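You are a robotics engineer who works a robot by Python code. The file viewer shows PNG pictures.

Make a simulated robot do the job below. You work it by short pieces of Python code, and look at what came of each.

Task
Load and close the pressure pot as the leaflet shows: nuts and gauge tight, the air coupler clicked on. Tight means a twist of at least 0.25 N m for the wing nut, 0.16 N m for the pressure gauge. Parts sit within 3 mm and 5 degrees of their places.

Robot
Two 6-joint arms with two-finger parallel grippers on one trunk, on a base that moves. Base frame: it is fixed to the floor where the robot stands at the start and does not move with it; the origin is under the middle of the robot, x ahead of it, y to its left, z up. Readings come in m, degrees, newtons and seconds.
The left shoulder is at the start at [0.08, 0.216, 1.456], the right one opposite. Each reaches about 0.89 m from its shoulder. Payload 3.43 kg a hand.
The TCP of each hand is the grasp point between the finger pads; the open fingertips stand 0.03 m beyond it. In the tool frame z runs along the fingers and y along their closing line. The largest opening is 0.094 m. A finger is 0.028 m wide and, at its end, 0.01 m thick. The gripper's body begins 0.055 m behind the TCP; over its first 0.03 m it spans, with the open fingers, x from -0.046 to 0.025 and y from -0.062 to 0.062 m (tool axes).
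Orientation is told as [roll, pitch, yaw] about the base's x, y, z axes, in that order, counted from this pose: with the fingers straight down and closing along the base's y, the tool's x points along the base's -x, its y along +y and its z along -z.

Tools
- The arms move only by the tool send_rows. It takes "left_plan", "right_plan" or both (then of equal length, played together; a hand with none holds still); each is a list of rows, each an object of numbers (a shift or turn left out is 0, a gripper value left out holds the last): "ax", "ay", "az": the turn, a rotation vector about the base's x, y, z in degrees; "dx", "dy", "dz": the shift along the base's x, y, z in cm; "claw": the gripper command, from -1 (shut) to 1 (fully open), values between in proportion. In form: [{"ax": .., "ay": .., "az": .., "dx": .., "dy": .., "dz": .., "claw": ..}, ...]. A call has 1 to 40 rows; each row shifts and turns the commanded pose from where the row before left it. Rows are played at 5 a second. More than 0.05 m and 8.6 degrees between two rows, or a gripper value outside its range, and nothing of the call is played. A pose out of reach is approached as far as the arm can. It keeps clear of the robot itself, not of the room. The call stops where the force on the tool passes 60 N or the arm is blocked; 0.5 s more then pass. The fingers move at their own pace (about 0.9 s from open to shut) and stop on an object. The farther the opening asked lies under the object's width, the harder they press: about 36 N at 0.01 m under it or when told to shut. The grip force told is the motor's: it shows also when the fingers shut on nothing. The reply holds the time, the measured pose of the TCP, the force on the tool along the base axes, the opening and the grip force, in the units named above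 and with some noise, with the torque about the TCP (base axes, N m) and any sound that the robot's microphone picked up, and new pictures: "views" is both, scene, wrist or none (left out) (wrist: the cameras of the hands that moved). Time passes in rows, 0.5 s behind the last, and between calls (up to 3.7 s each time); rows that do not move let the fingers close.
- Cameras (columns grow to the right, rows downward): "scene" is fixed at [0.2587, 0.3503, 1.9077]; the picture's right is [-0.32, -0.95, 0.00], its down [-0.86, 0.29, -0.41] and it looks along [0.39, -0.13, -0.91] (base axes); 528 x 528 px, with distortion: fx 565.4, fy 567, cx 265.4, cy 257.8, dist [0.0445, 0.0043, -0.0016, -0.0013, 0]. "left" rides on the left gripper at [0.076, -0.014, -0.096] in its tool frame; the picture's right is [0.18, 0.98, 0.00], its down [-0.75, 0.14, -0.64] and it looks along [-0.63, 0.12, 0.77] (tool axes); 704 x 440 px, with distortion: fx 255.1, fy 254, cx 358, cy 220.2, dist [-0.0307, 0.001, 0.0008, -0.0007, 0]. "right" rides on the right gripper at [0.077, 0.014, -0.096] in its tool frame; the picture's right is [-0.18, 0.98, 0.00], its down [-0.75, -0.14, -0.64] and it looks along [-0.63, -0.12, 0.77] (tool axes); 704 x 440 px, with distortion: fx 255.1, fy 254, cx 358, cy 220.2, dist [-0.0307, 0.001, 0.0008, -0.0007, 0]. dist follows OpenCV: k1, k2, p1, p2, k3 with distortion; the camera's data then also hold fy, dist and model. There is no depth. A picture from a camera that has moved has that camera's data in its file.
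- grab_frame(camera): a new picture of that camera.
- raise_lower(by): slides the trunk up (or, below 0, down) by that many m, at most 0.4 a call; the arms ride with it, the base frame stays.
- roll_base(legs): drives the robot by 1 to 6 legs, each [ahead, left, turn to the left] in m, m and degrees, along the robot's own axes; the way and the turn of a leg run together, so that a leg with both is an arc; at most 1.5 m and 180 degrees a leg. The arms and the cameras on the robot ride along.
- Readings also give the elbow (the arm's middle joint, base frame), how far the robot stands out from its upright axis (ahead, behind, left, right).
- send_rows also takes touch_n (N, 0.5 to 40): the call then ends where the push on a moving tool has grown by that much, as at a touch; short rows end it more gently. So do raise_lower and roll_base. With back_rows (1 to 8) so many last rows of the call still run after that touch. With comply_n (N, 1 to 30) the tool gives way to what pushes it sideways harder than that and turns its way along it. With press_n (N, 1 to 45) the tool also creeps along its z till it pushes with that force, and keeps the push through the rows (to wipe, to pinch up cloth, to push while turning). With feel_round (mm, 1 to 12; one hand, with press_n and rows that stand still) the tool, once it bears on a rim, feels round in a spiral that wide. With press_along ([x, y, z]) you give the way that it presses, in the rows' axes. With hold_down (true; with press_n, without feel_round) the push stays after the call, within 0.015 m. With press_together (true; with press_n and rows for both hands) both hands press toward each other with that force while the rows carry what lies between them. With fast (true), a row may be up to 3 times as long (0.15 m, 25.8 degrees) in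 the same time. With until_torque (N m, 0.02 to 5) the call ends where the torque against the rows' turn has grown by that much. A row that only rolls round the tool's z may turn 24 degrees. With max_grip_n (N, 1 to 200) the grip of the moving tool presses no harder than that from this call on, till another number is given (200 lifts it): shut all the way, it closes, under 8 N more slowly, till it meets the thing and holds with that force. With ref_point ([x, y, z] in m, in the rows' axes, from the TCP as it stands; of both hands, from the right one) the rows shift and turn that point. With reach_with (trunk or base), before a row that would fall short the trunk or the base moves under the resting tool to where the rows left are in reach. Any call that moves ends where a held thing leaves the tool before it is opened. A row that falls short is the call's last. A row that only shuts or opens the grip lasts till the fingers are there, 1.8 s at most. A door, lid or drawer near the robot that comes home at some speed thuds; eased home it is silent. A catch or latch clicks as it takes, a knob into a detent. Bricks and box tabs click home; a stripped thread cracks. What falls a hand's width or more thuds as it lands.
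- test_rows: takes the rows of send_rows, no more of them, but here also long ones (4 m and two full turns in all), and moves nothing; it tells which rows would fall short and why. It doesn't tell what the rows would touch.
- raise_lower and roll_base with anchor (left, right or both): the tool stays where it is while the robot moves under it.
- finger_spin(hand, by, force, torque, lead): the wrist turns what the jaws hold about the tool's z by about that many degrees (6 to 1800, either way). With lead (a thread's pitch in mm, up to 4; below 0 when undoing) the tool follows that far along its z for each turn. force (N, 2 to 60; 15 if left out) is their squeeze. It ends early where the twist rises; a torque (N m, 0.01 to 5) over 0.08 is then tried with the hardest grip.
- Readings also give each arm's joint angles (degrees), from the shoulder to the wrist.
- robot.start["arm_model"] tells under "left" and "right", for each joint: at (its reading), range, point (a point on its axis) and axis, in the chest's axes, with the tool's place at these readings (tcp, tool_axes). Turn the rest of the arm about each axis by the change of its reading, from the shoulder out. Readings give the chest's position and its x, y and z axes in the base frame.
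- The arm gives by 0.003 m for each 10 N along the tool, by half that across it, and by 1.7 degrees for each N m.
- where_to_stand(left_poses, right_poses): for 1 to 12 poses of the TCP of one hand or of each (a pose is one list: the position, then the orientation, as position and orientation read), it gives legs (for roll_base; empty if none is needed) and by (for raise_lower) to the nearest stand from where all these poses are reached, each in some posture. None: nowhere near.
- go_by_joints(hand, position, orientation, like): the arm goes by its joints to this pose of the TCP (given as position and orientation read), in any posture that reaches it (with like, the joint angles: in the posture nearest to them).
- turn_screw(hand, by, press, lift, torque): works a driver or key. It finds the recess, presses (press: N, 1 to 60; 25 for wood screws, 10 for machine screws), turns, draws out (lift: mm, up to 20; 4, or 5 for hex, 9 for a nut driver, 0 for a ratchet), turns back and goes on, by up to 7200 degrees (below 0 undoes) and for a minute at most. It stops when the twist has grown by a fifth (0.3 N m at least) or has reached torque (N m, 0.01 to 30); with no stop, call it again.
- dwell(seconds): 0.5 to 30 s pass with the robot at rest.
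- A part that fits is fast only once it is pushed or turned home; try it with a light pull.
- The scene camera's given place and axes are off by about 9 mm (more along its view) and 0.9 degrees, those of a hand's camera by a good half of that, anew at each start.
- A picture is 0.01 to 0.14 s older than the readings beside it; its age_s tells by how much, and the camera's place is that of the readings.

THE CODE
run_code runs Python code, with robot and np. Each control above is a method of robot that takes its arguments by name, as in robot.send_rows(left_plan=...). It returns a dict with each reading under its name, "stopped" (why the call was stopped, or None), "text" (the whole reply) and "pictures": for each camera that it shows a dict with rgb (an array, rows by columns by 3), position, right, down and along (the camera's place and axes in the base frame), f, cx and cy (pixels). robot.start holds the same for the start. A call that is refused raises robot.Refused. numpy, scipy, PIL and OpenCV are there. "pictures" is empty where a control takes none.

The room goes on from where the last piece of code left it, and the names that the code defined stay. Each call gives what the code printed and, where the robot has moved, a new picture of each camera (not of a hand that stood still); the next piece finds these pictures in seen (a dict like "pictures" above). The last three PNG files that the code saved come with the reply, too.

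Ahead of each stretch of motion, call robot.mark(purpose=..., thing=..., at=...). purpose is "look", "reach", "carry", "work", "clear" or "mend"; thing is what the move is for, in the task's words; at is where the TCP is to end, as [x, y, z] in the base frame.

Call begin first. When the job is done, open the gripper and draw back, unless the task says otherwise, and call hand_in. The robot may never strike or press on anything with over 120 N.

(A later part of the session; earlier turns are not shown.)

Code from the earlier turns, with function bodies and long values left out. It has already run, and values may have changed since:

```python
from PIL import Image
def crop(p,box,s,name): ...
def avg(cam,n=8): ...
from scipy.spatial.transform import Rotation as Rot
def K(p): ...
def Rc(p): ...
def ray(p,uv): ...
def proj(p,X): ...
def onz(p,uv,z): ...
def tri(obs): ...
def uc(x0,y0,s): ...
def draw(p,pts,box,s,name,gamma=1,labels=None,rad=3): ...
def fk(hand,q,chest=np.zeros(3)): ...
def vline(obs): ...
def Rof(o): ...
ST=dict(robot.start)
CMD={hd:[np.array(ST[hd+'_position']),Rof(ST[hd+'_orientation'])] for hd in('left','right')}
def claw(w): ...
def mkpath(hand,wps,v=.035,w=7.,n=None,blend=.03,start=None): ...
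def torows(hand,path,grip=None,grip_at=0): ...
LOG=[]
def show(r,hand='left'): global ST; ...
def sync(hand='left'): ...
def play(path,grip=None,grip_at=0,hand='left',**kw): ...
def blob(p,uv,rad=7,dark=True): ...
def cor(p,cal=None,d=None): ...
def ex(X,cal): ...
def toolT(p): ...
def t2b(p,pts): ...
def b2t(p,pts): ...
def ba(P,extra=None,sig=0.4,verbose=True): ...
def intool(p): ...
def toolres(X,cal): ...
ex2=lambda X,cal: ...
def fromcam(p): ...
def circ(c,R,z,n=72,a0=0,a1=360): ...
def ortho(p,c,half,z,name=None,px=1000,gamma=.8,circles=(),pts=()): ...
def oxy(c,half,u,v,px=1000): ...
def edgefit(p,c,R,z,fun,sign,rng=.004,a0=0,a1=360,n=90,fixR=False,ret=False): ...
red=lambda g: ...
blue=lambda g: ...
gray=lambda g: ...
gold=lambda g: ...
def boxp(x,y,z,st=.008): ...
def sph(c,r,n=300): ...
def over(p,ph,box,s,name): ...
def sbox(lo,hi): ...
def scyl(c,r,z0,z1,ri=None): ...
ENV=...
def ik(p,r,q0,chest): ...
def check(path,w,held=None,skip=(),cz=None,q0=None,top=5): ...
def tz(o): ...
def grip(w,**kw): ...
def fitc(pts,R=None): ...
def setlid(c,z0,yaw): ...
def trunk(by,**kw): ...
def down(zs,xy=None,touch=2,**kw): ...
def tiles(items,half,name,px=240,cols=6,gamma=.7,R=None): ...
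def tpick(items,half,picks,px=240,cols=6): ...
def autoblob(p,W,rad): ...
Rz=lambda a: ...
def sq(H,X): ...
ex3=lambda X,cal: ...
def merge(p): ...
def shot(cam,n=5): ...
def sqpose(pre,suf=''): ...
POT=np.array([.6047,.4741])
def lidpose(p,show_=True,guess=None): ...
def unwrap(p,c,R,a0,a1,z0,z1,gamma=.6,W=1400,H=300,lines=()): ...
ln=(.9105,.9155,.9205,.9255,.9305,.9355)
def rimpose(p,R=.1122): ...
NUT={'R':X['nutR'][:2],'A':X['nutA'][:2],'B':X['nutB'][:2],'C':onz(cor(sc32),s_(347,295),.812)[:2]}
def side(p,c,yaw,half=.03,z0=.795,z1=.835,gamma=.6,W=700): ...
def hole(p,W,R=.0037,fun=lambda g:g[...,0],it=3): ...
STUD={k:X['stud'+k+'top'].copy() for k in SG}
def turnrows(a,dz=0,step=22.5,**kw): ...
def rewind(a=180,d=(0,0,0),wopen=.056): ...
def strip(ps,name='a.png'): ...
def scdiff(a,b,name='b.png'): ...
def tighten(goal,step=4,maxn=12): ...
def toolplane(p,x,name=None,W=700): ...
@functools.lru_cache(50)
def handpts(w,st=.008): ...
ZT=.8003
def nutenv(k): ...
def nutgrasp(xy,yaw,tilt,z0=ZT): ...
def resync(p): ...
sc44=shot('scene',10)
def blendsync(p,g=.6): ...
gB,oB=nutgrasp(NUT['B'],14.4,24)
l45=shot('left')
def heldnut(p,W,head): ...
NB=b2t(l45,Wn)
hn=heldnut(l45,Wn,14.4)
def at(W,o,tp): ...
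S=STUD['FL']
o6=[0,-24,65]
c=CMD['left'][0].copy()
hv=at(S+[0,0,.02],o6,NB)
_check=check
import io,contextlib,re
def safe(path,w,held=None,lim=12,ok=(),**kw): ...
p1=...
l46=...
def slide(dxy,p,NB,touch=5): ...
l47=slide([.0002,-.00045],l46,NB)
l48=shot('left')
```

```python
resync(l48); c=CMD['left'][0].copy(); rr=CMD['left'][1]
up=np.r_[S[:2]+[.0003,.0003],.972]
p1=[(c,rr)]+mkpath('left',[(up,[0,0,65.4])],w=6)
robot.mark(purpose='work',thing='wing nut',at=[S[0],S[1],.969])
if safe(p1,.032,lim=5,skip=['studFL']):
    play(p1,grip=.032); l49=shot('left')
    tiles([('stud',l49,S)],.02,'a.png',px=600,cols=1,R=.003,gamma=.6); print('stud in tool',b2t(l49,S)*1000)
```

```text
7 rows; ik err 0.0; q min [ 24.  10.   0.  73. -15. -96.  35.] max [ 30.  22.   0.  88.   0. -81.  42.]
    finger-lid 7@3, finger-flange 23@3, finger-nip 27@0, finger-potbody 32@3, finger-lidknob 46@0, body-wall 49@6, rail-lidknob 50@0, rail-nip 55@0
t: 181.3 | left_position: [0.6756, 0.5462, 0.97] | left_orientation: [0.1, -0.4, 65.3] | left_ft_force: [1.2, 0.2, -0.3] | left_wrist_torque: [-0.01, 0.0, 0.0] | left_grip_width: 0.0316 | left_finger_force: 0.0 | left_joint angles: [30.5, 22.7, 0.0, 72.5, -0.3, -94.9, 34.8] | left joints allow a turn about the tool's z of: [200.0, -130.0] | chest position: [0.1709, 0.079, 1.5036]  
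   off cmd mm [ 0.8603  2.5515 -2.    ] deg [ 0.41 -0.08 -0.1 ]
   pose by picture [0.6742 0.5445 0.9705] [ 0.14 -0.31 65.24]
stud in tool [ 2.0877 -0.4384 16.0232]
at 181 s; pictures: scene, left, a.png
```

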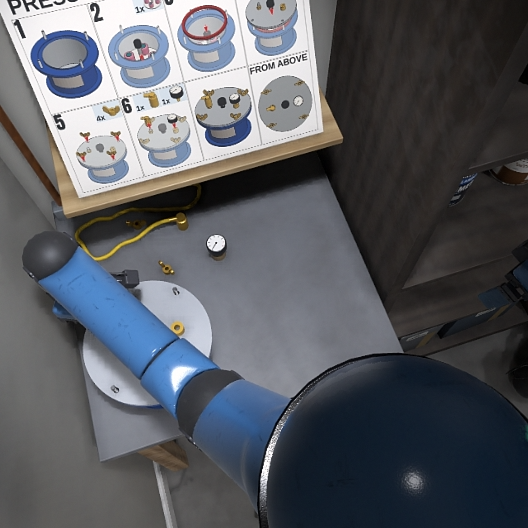

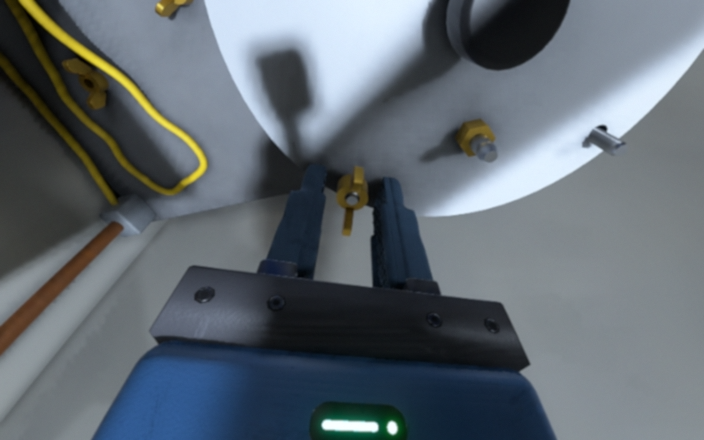

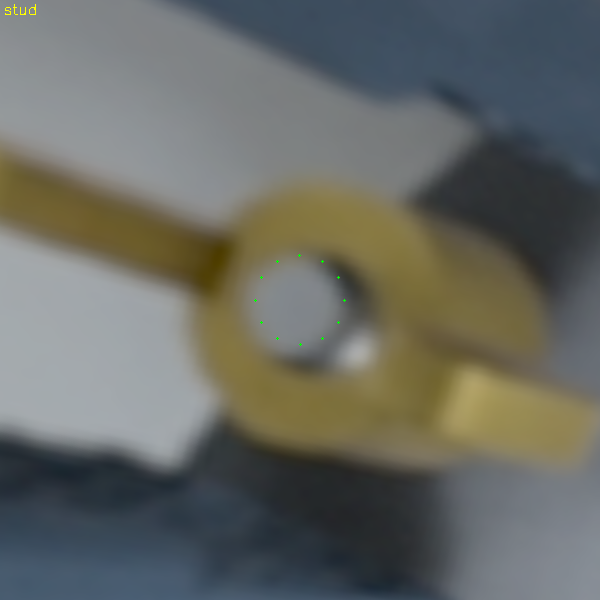

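```python
def brief(r,tag=''):
    ST.update({k:v for k,v in r.items() if k!='pictures'}); LOG.append({k:v for k,v in r.items() if k!='pictures'})
    known=('t:','left','right','trunk','robot x','stands','chest','stopped')
    print(tag,r['t'],r['left_position'],r['left_orientation'],'F',r['left_ft_force'],'T',r['left_wrist_torque'],r['left_grip_width'],(r['stopped'] or '')[:70],[l for l in r['text'].split('\n') if not l.startswith(known)]); return r
def rewind(a=180,d=(0,0,0),wopen=.056):
    rows=turnrows(a)
    for rw in rows: rw.update(dx=d[0]*100/len(rows),dy=d[1]*100/len(rows),dz=d[2]*100/len(rows))
    return brief(robot.send_rows(left_plan=[{'claw':claw(wopen)}]+rows+[{'claw':-1}]),'back')
def rundown(first,n,ztar=.9703):
    r=brief(robot.send_rows(left_plan=turnrows(-first),press_n=4,until_torque=.13),'turn') if first else {'stopped':None}
    for i in range(n):
        if r['stopped']: break
        r=rewind(180,(0,0,float(np.clip(.0005*ST['left_ft_force'][2]+.6*(ztar-ST['left_position'][2]),-.001,.0035))))
        if r['stopped'] or not .0155<r['left_grip_width']<.018 or np.hypot(*r['left_ft_force'][:2])>6: print('odd grip'); break
        r=brief(robot.send_rows(left_plan=turnrows(-180),press_n=3,until_torque=.13),'turn')
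    return r
c=CMD['left'][0].copy(); rr=Rot.from_rotvec(np.radians([-.38,.05,0]))*CMD['left'][1]
play([(c+[-.0006,-.0016,.001],rr)]*2,grip=0,grip_at=1)
seq=[shot('left')]; r=rundown(120,2); seq.append(shot('left')); strip(seq)
```

```text
t: 182.2 | left_position: [0.6746, 0.5436, 0.9711] | left_orientation: [0.2, 0.2, 65.3] | left_ft_force: [-1.4, 1.0, -0.1] | left_wrist_torque: [0.02, 0.03, 0.0] | left_grip_width: 0.0169 | left_finger_force: 35.8 | left_joint angles: [30.5, 22.7, 0.0, 72.5, -0.1, -95.5, 34.8] | left joints allow a turn about the tool's z of: [200.0, -130.0] | chest position: [0.1708, 0.0781, 1.5033]  
   off cmd mm [ 0.4603  1.5515 -1.9   ] deg [ 0.28  0.21 -0.1 ]
   pose by picture [0.675  0.5429 0.9726] [ 0.15  0.16 65.37]
turn 184.0 [0.6744, 0.5429, 0.9701] [0.0, 0.1, -54.9] F [-1.1, -0.4, 2.9] T [0.04, 0.04, 0.04] 0.0169  []
back 187.3 [0.6743, 0.5431, 0.9697] [0.1, 0.1, 125.5] F [-0.8, -1.2, 0.0] T [-0.05, 0.08, 0.02] 0.0169  []
turn 189.8 [0.6737, 0.5452, 0.9691] [0.2, 0.2, -54.8] F [-2.7, 1.0, 2.7] T [0.02, 0.03, 0.04] 0.0169  []
back 193.7 [0.6743, 0.5449, 0.9709] [0.3, 0.0, 125.6] F [-1.1, -1.1, 0.7] T [0.03, 0.03, 0.02] 0.0169  []
turn 196.2 [0.675, 0.5433, 0.9694] [0.1, 0.0, -54.8] F [-3.0, 1.1, 2.2] T [-0.02, 0.05, 0.03] 0.0169  []
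   pose by picture [0.6735 0.5437 0.9702] [  0.05   0.17 -54.75]
at 196 s; pictures: scene, left, a.png
```

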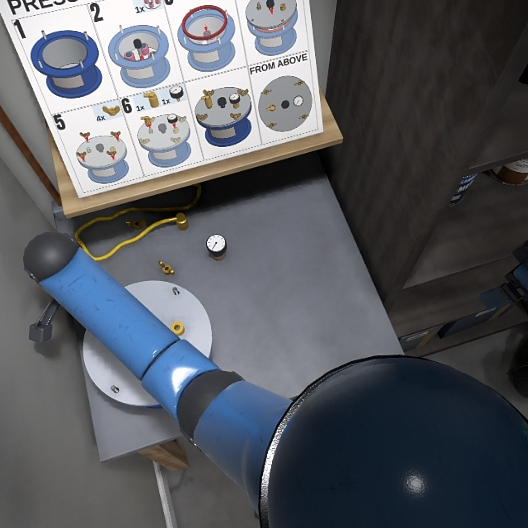

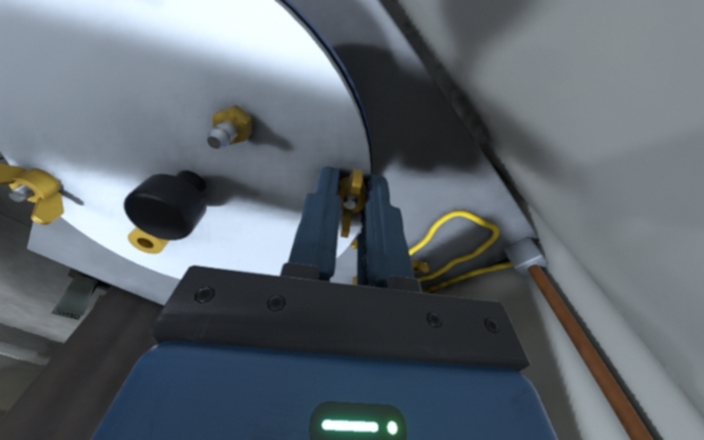

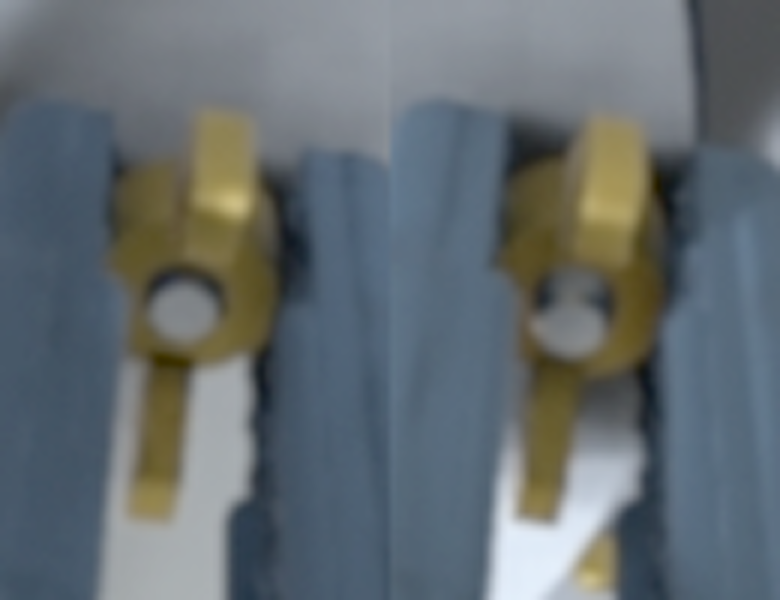

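```python
r=rundown(0,7); seq.append(shot('left')); strip(seq)
```

```text
back 199.8 [0.6755, 0.5428, 0.969] [0.0, 0.2, 125.3] F [-2.1, -1.0, 0.5] T [0.01, 0.0, -0.03] 0.0169  []
turn 202.2 [0.6737, 0.5449, 0.9682] [-0.1, 0.3, -54.7] F [-3.7, 0.5, 1.8] T [0.0, 0.0, 0.07] 0.0169  []
back 206.0 [0.6755, 0.5437, 0.9691] [-0.1, 0.0, 125.4] F [-1.3, -1.2, 1.1] T [-0.03, 0.02, 0.01] 0.0169  []
turn 208.5 [0.6749, 0.5439, 0.969] [-0.1, 0.1, -54.6] F [-2.8, 0.4, 2.1] T [-0.06, 0.02, 0.07] 0.0169  []
back 212.3 [0.6746, 0.5443, 0.9689] [0.2, 0.3, 125.4] F [-2.7, -1.6, 0.0] T [-0.03, 0.03, -0.02] 0.0169  []
turn 214.8 [0.673, 0.5444, 0.9674] [0.0, 0.3, -54.6] F [-2.0, 0.3, 2.6] T [-0.03, 0.02, 0.06] 0.0169  []
back 218.5 [0.6749, 0.5428, 0.9694] [0.3, 0.0, 125.7] F [-2.9, -2.6, 0.7] T [-0.01, -0.04, 0.01] 0.0169  []
turn 221.0 [0.6743, 0.5447, 0.9689] [0.1, 0.2, -54.6] F [-3.1, 0.5, 2.8] T [0.0, 0.03, 0.04] 0.0169  []
back 225.1 [0.6757, 0.5436, 0.9687] [0.3, 0.2, 125.0] F [-1.4, -2.2, 0.2] T [0.01, 0.04, -0.03] 0.0169  []
turn 227.6 [0.6745, 0.5444, 0.9685] [0.1, 0.3, -54.6] F [-2.6, 0.4, 0.7] T [-0.06, 0.11, 0.07] 0.0169  []
back 231.5 [0.6749, 0.5423, 0.9693] [0.2, 0.2, 125.6] F [-1.8, -2.9, 0.6] T [-0.02, 0.0, 0.04] 0.0169  []
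turn 233.0 [0.6748, 0.5452, 0.9691] [0.2, 0.5, 74.6] F [-2.4, -0.5, 2.1] T [-0.03, 0.04, -0.1] 0.0168 stopped in row 3 (left hand): the torque grew by the amount asked; the []
   pose by picture [0.6744 0.5431 0.9684] [ 0.21  0.42 74.56]
at 233 s; pictures: scene, left, a.png
```

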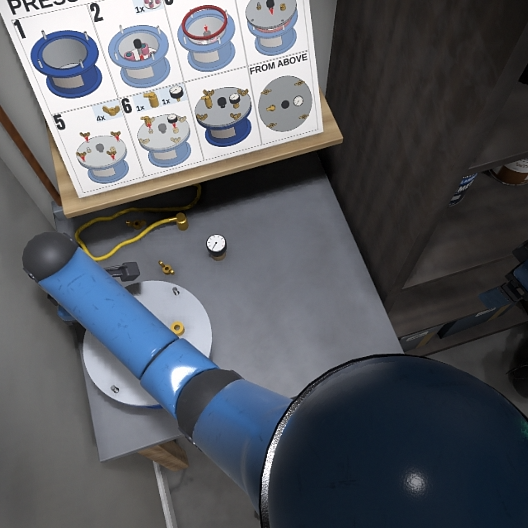

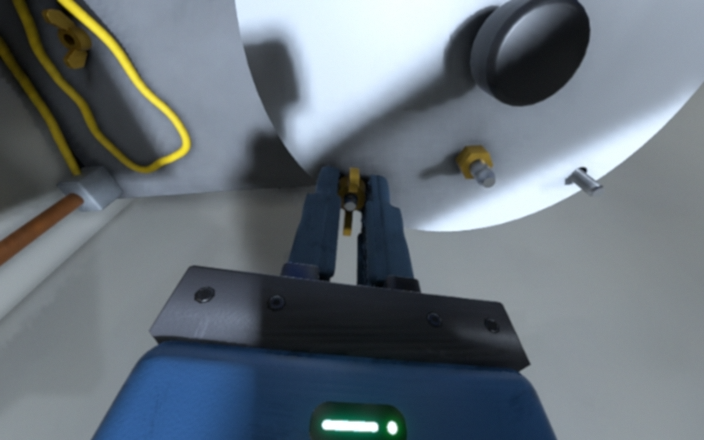

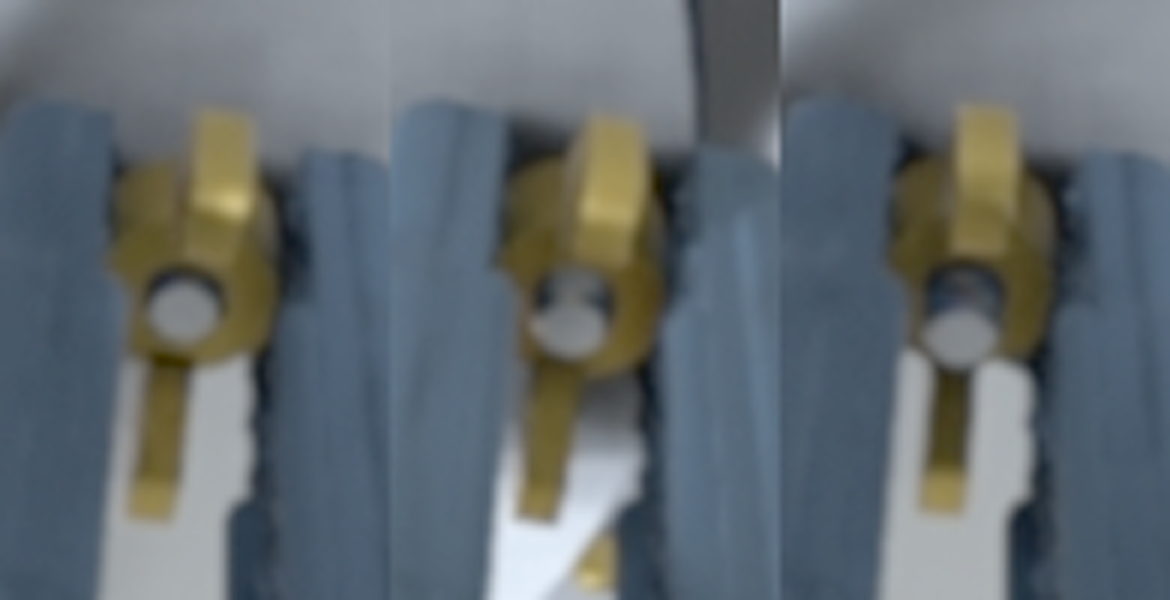

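```python
r=brief(robot.send_rows(left_plan=turnrows(-28,step=7)+turnrows(-10,step=3.4),until_torque=.45))
if not r['stopped'] and r['left_wrist_torque'][2]<.34: r=tighten(.335,step=4,maxn=6)
seq.append(shot('left')); strip(seq[-3:]); sc50=shot('scene',10); scdiff(sc44,sc50)
```

```text
235.1 [0.6748, 0.5455, 0.9689] [0.3, 0.6, 37.3] F [-3.2, 0.6, 2.3] T [-0.02, 0.04, 0.25] 0.0159  []
[0.3, 0.3, 33.3] [-0.03, 0.03, 0.3] [-1.8, 0.8, 2.8] 0.0159 None []
[0.4, 0.4, 29.3] [0.0, -0.1, 0.34] [-0.6, 0.2, 0.2] 0.0159 None []
   pose by picture [0.6741 0.5423 0.9688] [ 0.2   0.44 29.26]
at 236 s; pictures: scene, left, a.png, b.png
```

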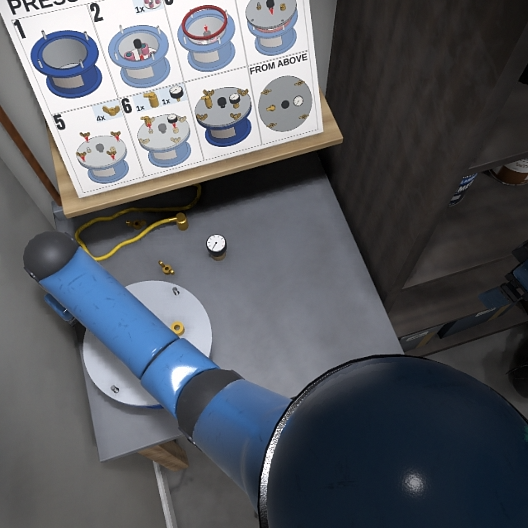

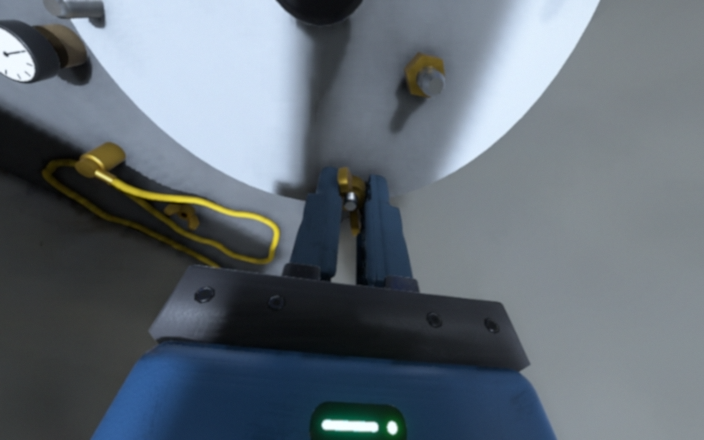

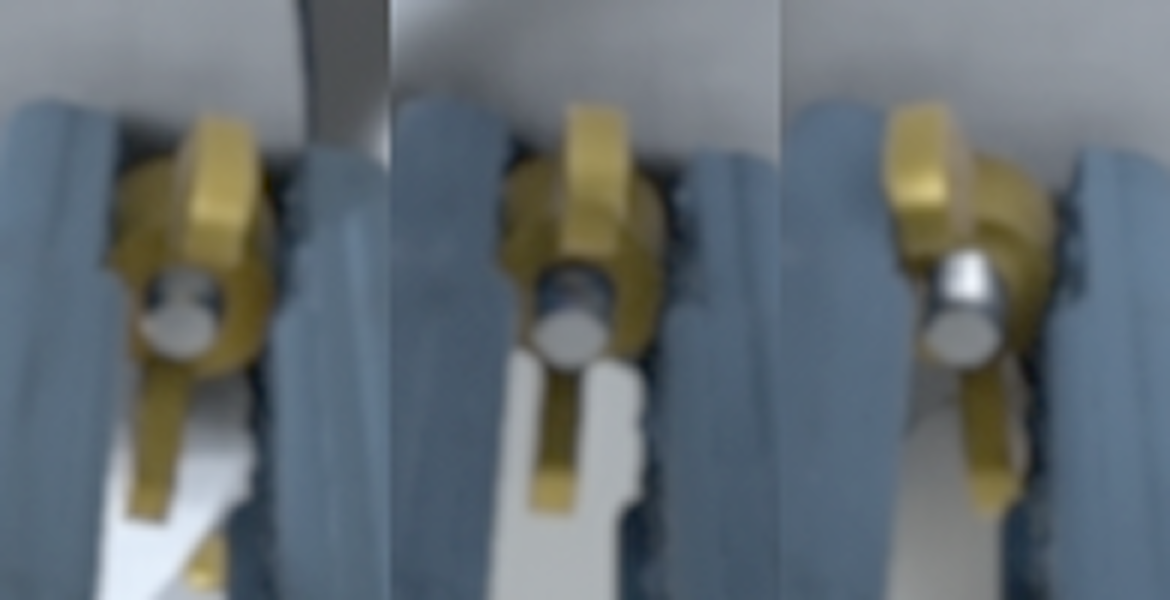

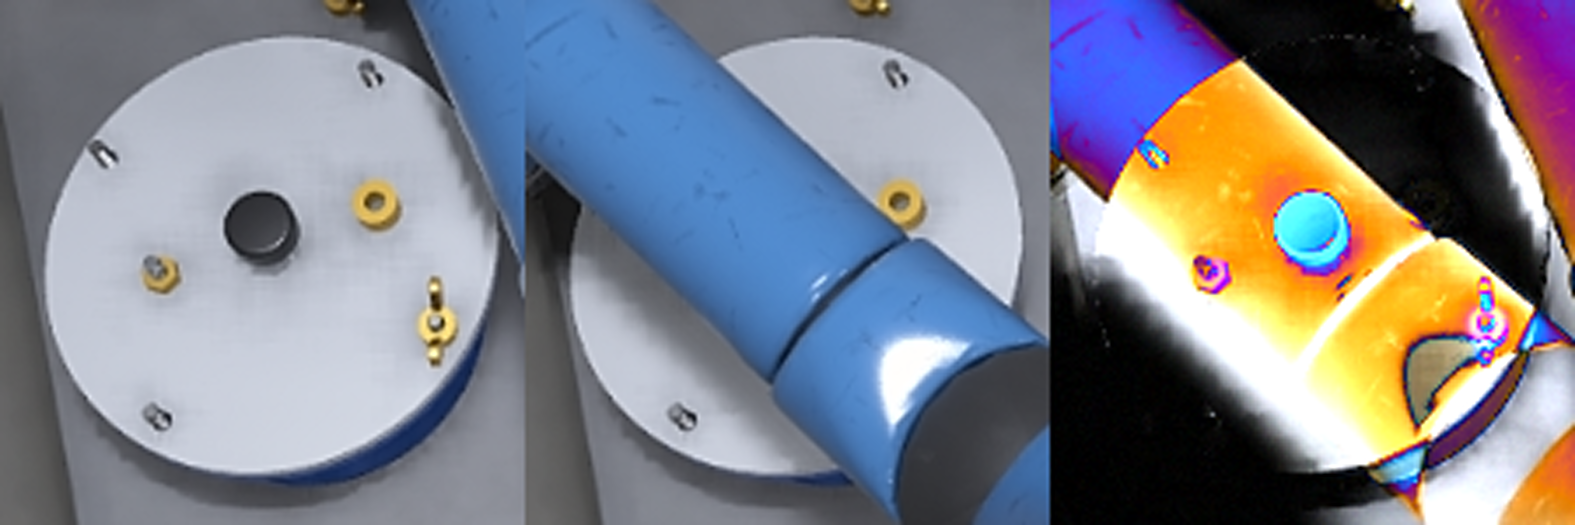

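```python
ENV['nutFL']=scyl(STUD['FL'],.024,.935,.96); l50=seq[-1]; l50b=seq[-2]
def liftpath(p,h=.04):
    resync(p); c,rr=CMD['left']; return [(c,rr)]+[(c+[0,0,z],rr) for z in(.004,.016,h-.008,h)]
p1=liftpath(l50)
NUT['A']=np.array([.7858,.4155]); gA,oA=nutgrasp(NUT['A'],49,22); hA=gA+[-.002,-.003,.045]
p2=mkpath('left',[([.695,.44,1.015],[0,-18,42]),([.755,.385,.975],oA),(hA,oA)],start=p1[-1],blend=.025,v=.03)
check(mkpath('left',[(gA,oA)],start=p2[-1],v=.015),.032,top=5)
if safe(p1[3:]+p2,.032,lim=13,ok=['finger-nutFL']):
    robot.mark(purpose='clear',thing='wing nut',at=p1[-1][0].tolist()); play(p1,grip=.032)
    robot.mark(purpose='reach',thing='wing nut',at=gA.tolist()); play(p2); l51=shot('left')
    tiles([('A',l51,np.r_[NUT['A'],.8123]),('C',l51,np.r_[NUT['C'],.8123])],.03,'a.png',px=600,cols=2,R=.009,gamma=.6)
```

```text
5 rows; ik err 0.0; q min [  7.  26.   0.  22. -22. -57.  50.] max [  7.  35.   0.  47. -17. -42.  56.]
    finger-table 2@4, finger-nutA 6@4, rail-lid 15@1, rail-flange 15@2, body-lid 16@4
14 rows; ik err 0.0; q min [   5.   10.    0.   49.  -17. -102.   -1.] max [ 30.  25.   0.  96.  -0. -59.  49.]
    body-shelf 8@9, finger-nutFL 11@0, rail-lid 15@12, rail-flange 17@13, body-lid 18@13, ball-shelf 20@13, forearm-shelf 20@13, flange-shelf 21@10
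NOT PLAYED [('body-shelf', '8')] every row is in reach
at 236 s; pictures: scene
```

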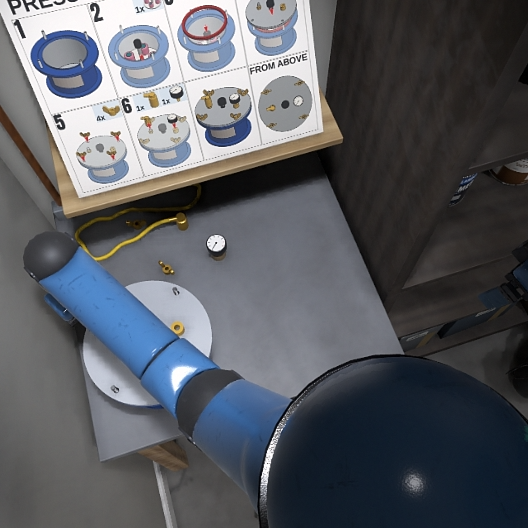

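```python
viaA=[([.675,.40,1.012],[0,-18,42]),([.725,.355,.965],[0,-24,49]),([.765,.385,.91],oA)]
p2=mkpath('left',viaA+[(hA,oA)],start=p1[-1],blend=.02,v=.03)
if safe(p1[3:]+p2,.032,lim=13,ok=['finger-nutFL']):
    robot.mark(purpose='clear',thing='wing nut',at=p1[-1][0].tolist()); play(p1,grip=.032)
    robot.mark(purpose='reach',thing='wing nut',at=gA.tolist()); play(p2); l51=shot('left')
    tiles([('A',l51,np.r_[NUT['A'],.8123]),('C',l51,np.r_[NUT['C'],.8123])],.03,'a.png',px=600,cols=2,R=.009,gamma=.6)
```

```text
15 rows; ik err 0.0; q min [   1.    6.    0.   49.  -18. -102.   -1.] max [ 30.  25.   0. 101.  -0. -59.  50.]
    finger-studFR 9@8, finger-nutFL 11@0, rail-lid 16@14, rail-flange 17@14, body-lid 18@14, ball-shelf 20@14, forearm-shelf 20@14, finger-lid 21@8
NOT PLAYED [('finger-studFR', '9')] every row is in reach
at 236 s; pictures: scene
```

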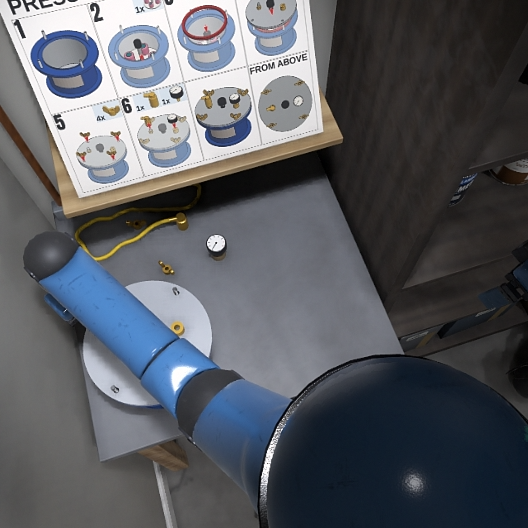

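```python
viaA=[([.69,.385,1.014],[0,-20,44]),([.735,.358,.955],[0,-24,49]),([.765,.385,.91],oA)]
p2=mkpath('left',viaA+[(hA,oA)],start=p1[-1],blend=.02,v=.03)
if safe(p1[3:]+p2,.032,lim=13,ok=['finger-nutFL']):
    robot.mark(purpose='clear',thing='wing nut',at=p1[-1][0].tolist()); play(p1,grip=.032)
    robot.mark(purpose='reach',thing='wing nut',at=gA.tolist()); play(p2); l51=shot('left')
    tiles([('A',l51,np.r_[NUT['A'],.8123]),('C',l51,np.r_[NUT['C'],.8123])],.03,'a.png',px=600,cols=2,R=.009,gamma=.6)
```

```text
15 rows; ik err 0.0; q min [   1.    7.    0.   49.  -18. -102.   -1.] max [ 30.  25.   0. 100.  -0. -59.  50.]
    finger-nutFL 11@0, finger-studFR 15@8, rail-lid 16@14, rail-flange 17@14, body-lid 18@14, ball-shelf 20@14, forearm-shelf 20@14, finger-lid 21@9
t: 238.2 | left_position: [0.6753, 0.5431, 1.0073] | left_orientation: [0.3, 0.5, 28.7] | left_ft_force: [-0.4, -1.4, 1.0] | left_wrist_torque: [-0.02, -0.01, 0.03] | left_grip_width: 0.0318 | left_finger_force: 0.0 | left_joint angles: [30.3, 23.0, 0.0, 78.7, -0.3, -102.1, -1.7] | left joints allow a turn about the tool's z of: [170.0, -170.0] | chest position: [0.1713, 0.0786, 1.505]  
   off cmd mm [ 0.8616 -0.8249 -1.5329] deg [-0.04  0.07 -0.58]
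t: 241.3 | left_position: [0.7806, 0.4072, 0.8792] | left_orientation: [0.0, -21.9, 48.5] | left_ft_force: [0.1, -0.2, 0.4] | left_wrist_torque: [0.01, 0.03, 0.02] | left_grip_width: 0.0318 | left_finger_force: 0.0 | left_joint angles: [6.7, 25.2, 0.0, 48.9, -17.0, -58.6, 48.8] | left joints allow a turn about the tool's z of: [220.0, -120.0] | chest position: [0.1716, 0.0786, 1.505]  
   off cmd mm [ 0.7322 -0.7765 -1.16  ] deg [-0.08  0.07 -0.5 ]
   pose by picture [0.7798 0.4061 0.8792] [  0.07 -21.97  48.55]
at 241 s; pictures: scene, left, a.png
```

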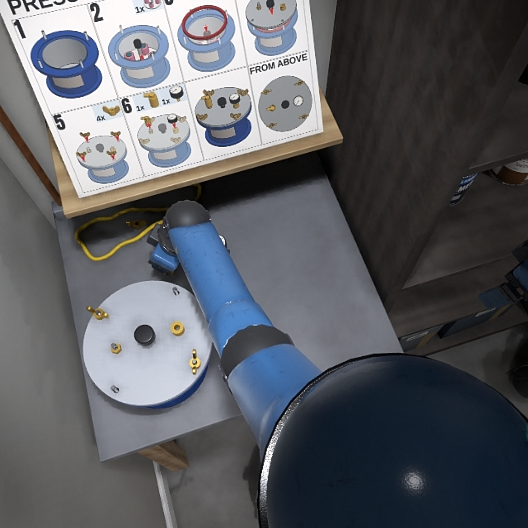

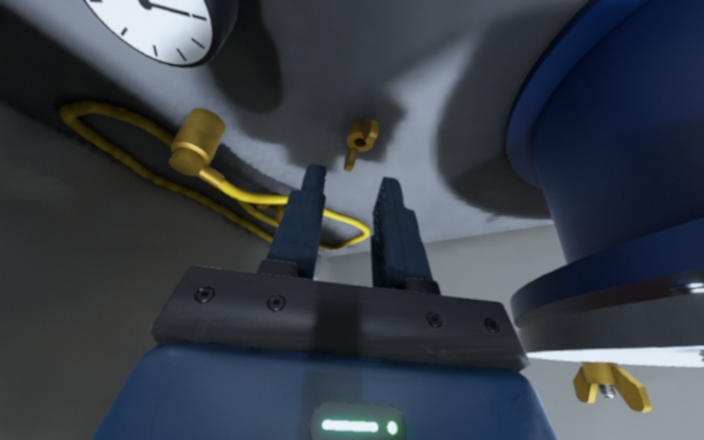

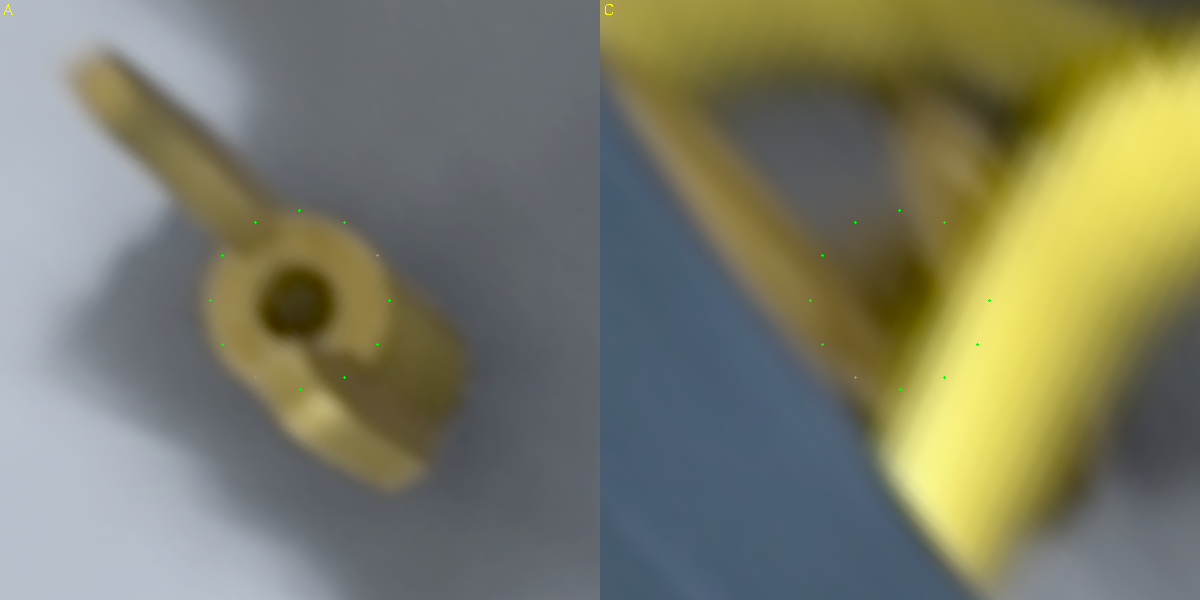

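```python
blendsync(l51,.9); NUT['A']=np.array([.7856,.4158]); gA,oA=nutgrasp(NUT['A'],49,22)
play(mkpath('left',[(gA+[0,0,.02],oA),(gA,oA)],v=.015,blend=.005)); grip(0); l52=shot('left')
tiles([('A',l52,np.r_[NUT['A'],z]) for z in(.8123,.8003)],.03,'a.png',px=600,cols=2,R=.009,gamma=.6)
Image.fromarray(unwrap(l51,POT,.1125,-70,20,.905,.94,lines=ln)).save('b.png')
```

```text
t: 242.9 | left_position: [0.7812, 0.4132, 0.8357] | left_orientation: [0.1, -21.9, 48.9] | left_ft_force: [0.1, 0.0, 0.2] | left_wrist_torque: [-0.03, 0.01, 0.0] | left_grip_width: 0.0318 | left_finger_force: 0.1 | left_joint angles: [7.1, 35.2, 0.0, 21.9, -21.7, -42.6, 56.1] | left joints allow a turn about the tool's z of: [220.0, -110.0] | chest position: [0.1713, 0.0784, 1.505]  
   off cmd mm [-0.4678  1.9235  0.34  ] deg [-0.01  0.14 -0.06]
t: 243.6 | left_position: [0.7814, 0.4133, 0.8359] | left_orientation: [0.1, -21.9, 48.9] | left_ft_force: [-0.8, -1.1, -0.1] | left_mean force: [-0.08, -0.03, -0.05] | left_wrist_torque: [-0.04, 0.01, 0.02] | left_grip_width: 0.0158 | left_finger_force: 35.9 | left_joint angles: [7.1, 35.0, 0.0, 22.3, -21.6, -42.8, 56.0] | left joints allow a turn about the tool's z of: [220.0, -110.0] | chest position: [0.1715, 0.0785, 1.505]  
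   pose by picture [0.7817 0.4113 0.8358] [  0.2  -21.94  48.98]
at 244 s; pictures: scene, left, a.png, b.png
```

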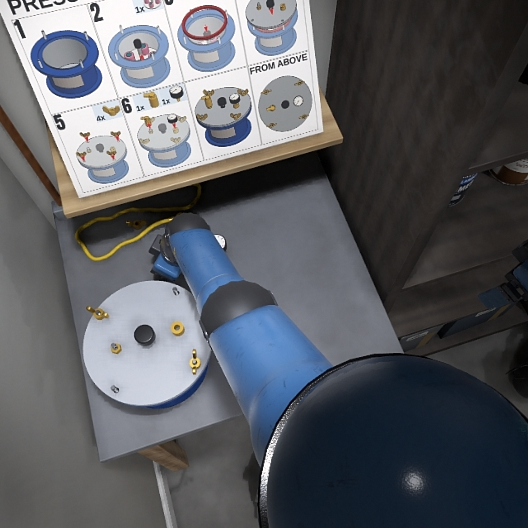

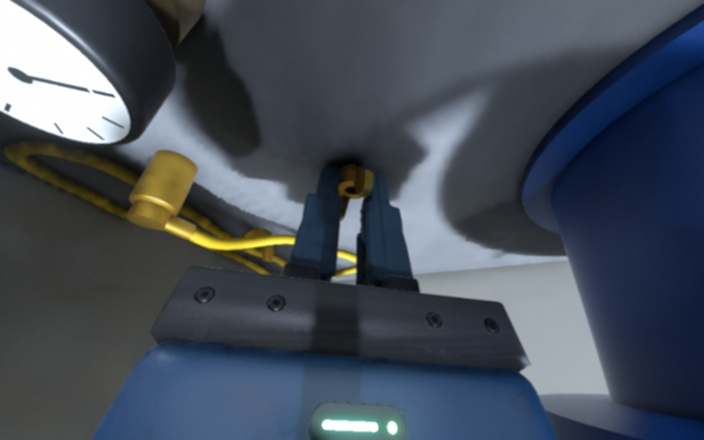

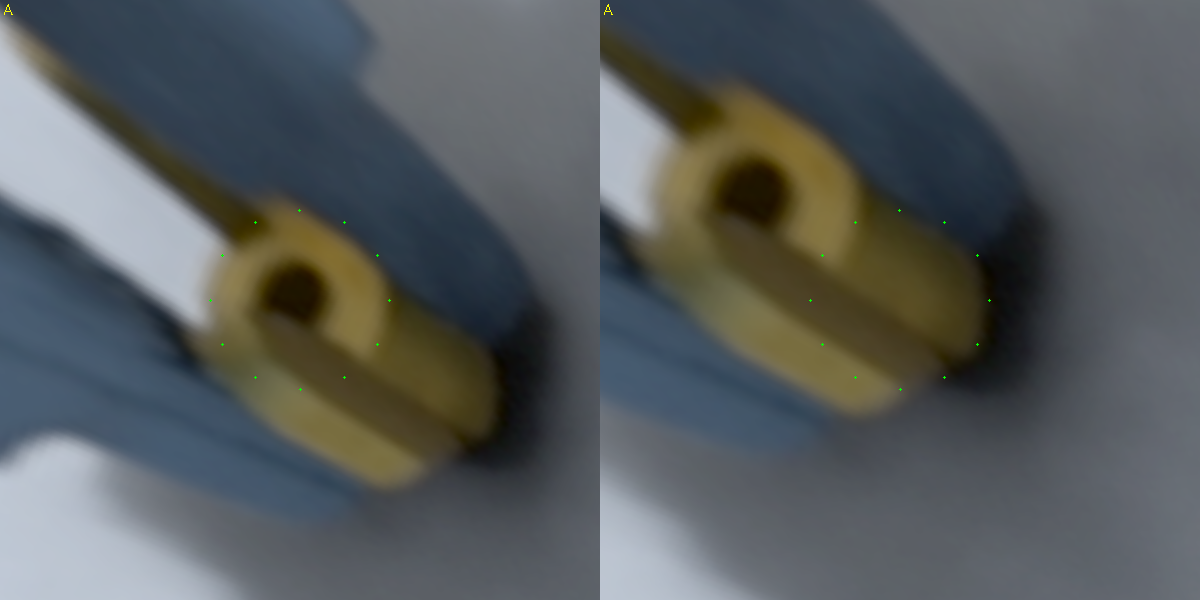

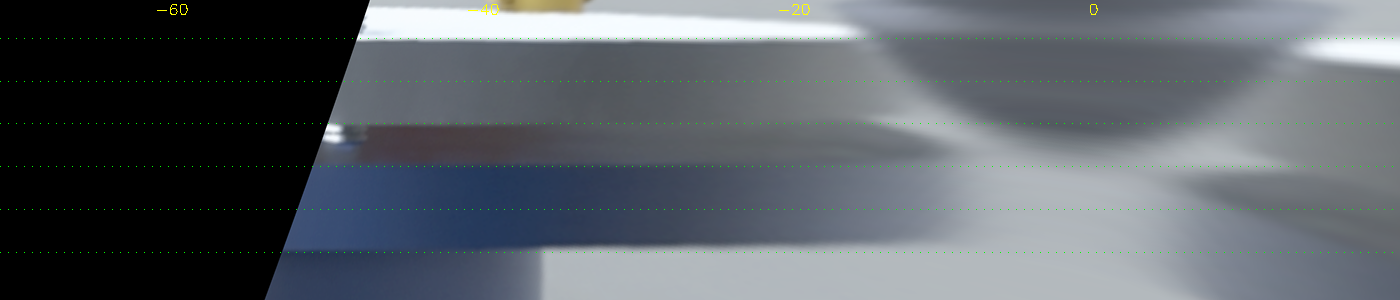

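```python
Wn=np.array([.7862,.4162,ZT]); NB=b2t(l52,Wn); print(NB*1000); hn=heldnut(l52,Wn,32); ENV.pop('nutA')
S=STUD['NL']; o7=[0,-22,80]; c=CMD['left'][0].copy(); hv=at(S+[0,0,.018],o7,NB)
p1=mkpath('left',[(c+[-.001,-.002,.04],oA),viaA[2],viaA[1],([.69,.385,1.022],[0,-22,52]),(hv+[.01,-.01,.022],o7),(hv,o7)],blend=.018,v=.03)
check([(np.r_[S[:2],.970],Rof([0,0,y])) for y in range(125,-56,-10)],.056,q0=[40,5,0,100,0,-105,80],skip=['studNL'])
if safe(p1,.018,hn,lim=13,skip=['table']):
    robot.mark(purpose='carry',thing='wing nut',at=at([S[0],S[1],.94],o7,NB).tolist())
    play(p1); l53=shot('left'); sc53=shot('scene',10); W=t2b(l53,NB)[0]; print(W,(W-S)*1000)
    tiles([('nut',l53,W),('nuttop',l53,W+[0,0,.012]),('stud',l53,S)],.015,'a.png',px=450,cols=3,R=.004,gamma=.6); strip([l52,l53],'b.png')
```

```text
[ 7.7087 -1.0798 35.2057]
19 rows; ik err 0.0; q min [  41.    4.    0.   98.   -0. -102.  -96.] max [  41.    4.    0.   98.   -0. -102.   84.]
    finger-lid 6@0, cam-wall 13@18, finger-nip 15@6, finger-flange 21@0, finger-potbody 30@1
18 rows; ik err 0.0; q min [  1.  -5.   0.  33. -20. -96.  45.] max [ 32.  31.   0. 115. -16. -48.  53.]
    rail-lid 15@1, rail-flange 15@0, body-lid 16@0, body-flange 16@0, held-lidknob 19@12, held-studNL 20@17, finger-lidknob 21@11, finger-studNL 23@17
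t: 247.7 | left_position: [0.533, 0.5375, 1.0079] | left_orientation: [-0.1, -22.1, 79.9] | left_ft_force: [0.2, -0.8, -0.1] | left_wrist_torque: [0.01, 0.02, 0.0] | left_grip_width: 0.0158 | left_finger_force: 36.0 | left_joint angles: [32.0, -5.4, 0.0, 112.4, -16.2, -91.5, 45.2] | left joints allow a turn about the tool's z of: [210.0, -120.0] | chest position: [0.1716, 0.0786, 1.505]  
   off cmd mm [-0.4049 -0.6084  0.324 ] deg [ 0.08 -0.11 -0.14]
   pose by picture [0.5326 0.5376 1.0078] [ -0.03 -22.14  79.83]
[0.535  0.5434 0.9723] [-0.5316 -0.479  18.2868]
at 248 s; pictures: scene, left, a.png, b.png
```

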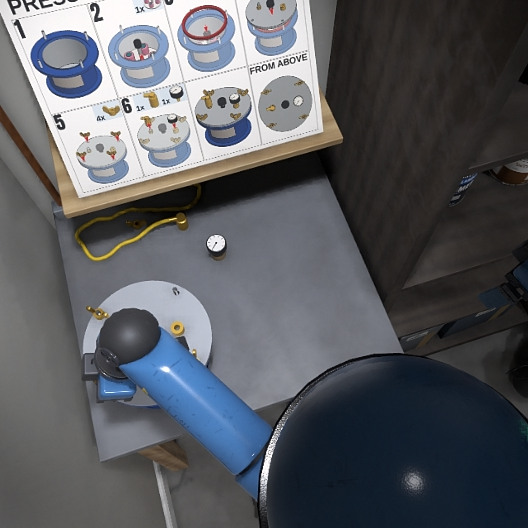

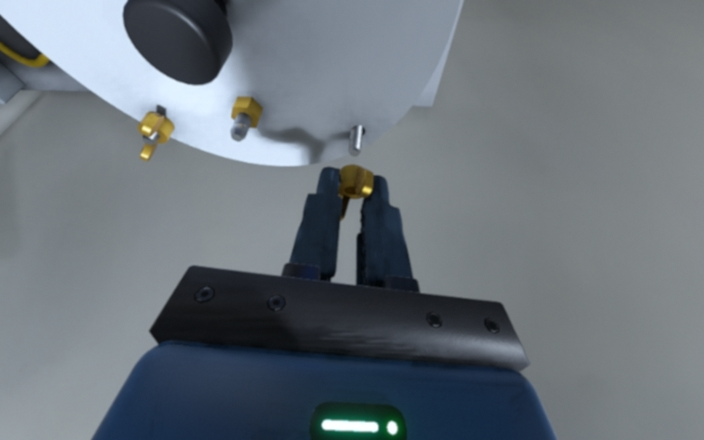

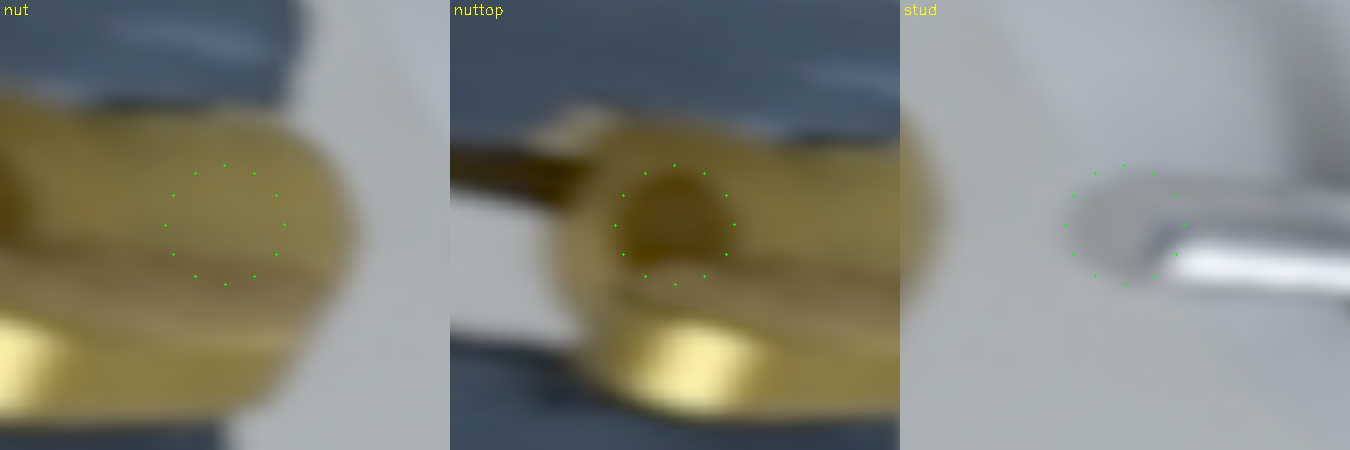

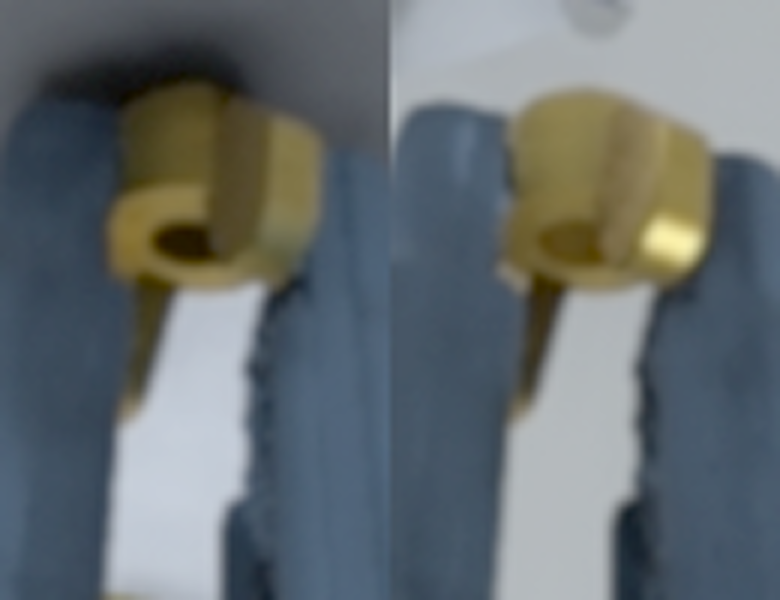

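```python
l54=slide([.0009,.0007],l53,NB,touch=6); strip([l53,l54])
```

```text
t: 251.6 | left_position: [0.5334, 0.5399, 0.9751] | left_orientation: [-0.2, -22.1, 80.0] | left_ft_force: [-0.4, 0.2, 0.6] | left_wrist_torque: [0.01, 0.02, 0.04] | left_grip_width: 0.0158 | left_finger_force: 35.4 | left_joint angles: [32.0, -5.8, 0.0, 107.0, -16.2, -85.9, 46.9] | left joints allow a turn about the tool's z of: [210.0, -120.0] | chest position: [0.1713, 0.0785, 1.5049] | stopped in row 16 (left hand): the force on the tool changed by as much as was asked; the commanded pose now lies on the row's line, as far along as the tool got | STOPPED stopped in row 16 (left hand): the force on the tool changed by as much as was asked; the commanded pose now lies on the row's line, as far along as the tool got
   pose by picture [0.5339 0.5399 0.9758] [ -0.14 -22.25  79.87]
nut bottom [0.5359 0.5458 0.9399]
at 252 s; pictures: scene, left, a.png
```

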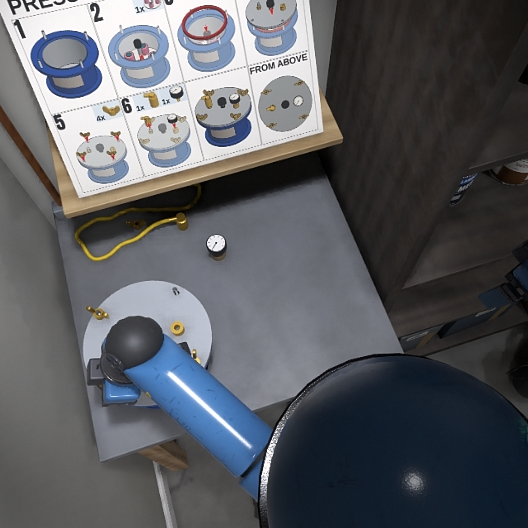

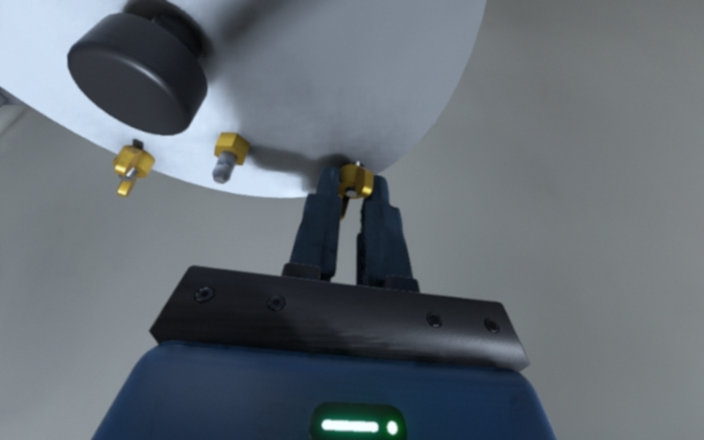

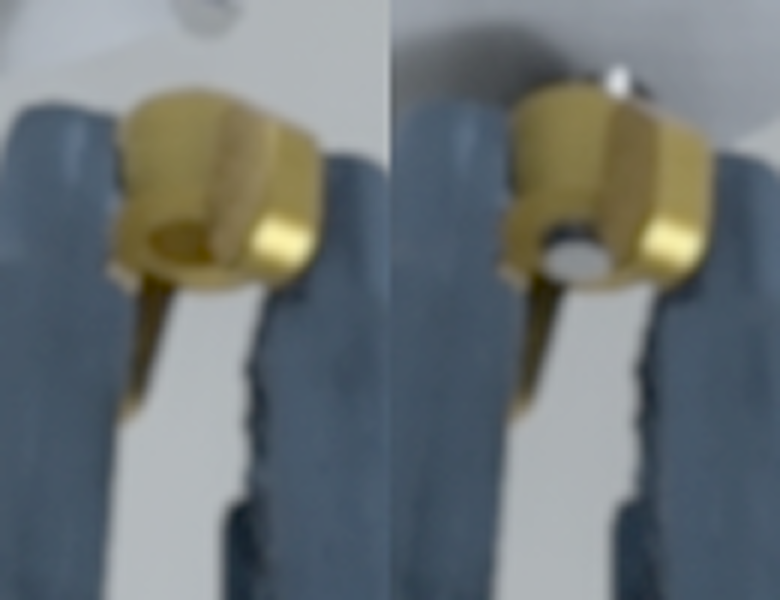

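```python
blendsync(l54,.7); c=CMD['left'][0].copy(); rr=CMD['left'][1]
up=np.r_[S[:2],.972]
p1=[(c,rr)]+mkpath('left',[(up,[0,0,63])],w=6)
robot.mark(purpose='work',thing='wing nut',at=[S[0],S[1],.969])
if safe(p1,.034,lim=5,skip=['studNL']):
    play(p1,grip=.034); l55=shot('left')
    tiles([('stud',l55,S),('wings',l55,S+[0,0,.0095])],.025,'a.png',px=600,cols=2,R=.003,gamma=.6); print('stud from tcp',(S-l55['tcp'])*1000)
```

```text
8 rows; ik err 0.0; q min [  32.   -6.    0.   99.  -16. -102.   22.] max [ 41.   4.   0. 107.  -0. -86.  47.]
    finger-lid 7@4, finger-flange 22@4, finger-nip 26@7, finger-potbody 31@4, finger-lidknob 44@1, rail-lidknob 48@0, body-wall 49@7, rail-wall 57@7
t: 254.0 | left_position: [0.5368, 0.5434, 0.9724] | left_orientation: [0.2, -0.2, 62.9] | left_ft_force: [-0.1, 0.5, -1.0] | left_wrist_torque: [0.01, -0.02, 0.01] | left_grip_width: 0.034 | left_finger_force: 0.1 | left_joint angles: [41.0, 3.8, 0.0, 98.7, -0.2, -102.3, 21.8] | left joints allow a turn about the tool's z of: [190.0, -150.0] | chest position: [0.1709, 0.0793, 1.5043]  
   off cmd mm [ 1.2827 -0.47    0.4   ] deg [ 0.27  0.09 -0.1 ]
   pose by picture [0.5358 0.5424 0.9721] [ 0.23 -0.27 62.86]
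stud from tcp [ -0.7805   0.9618 -18.2151]
at 254 s; pictures: scene, left, a.png
```

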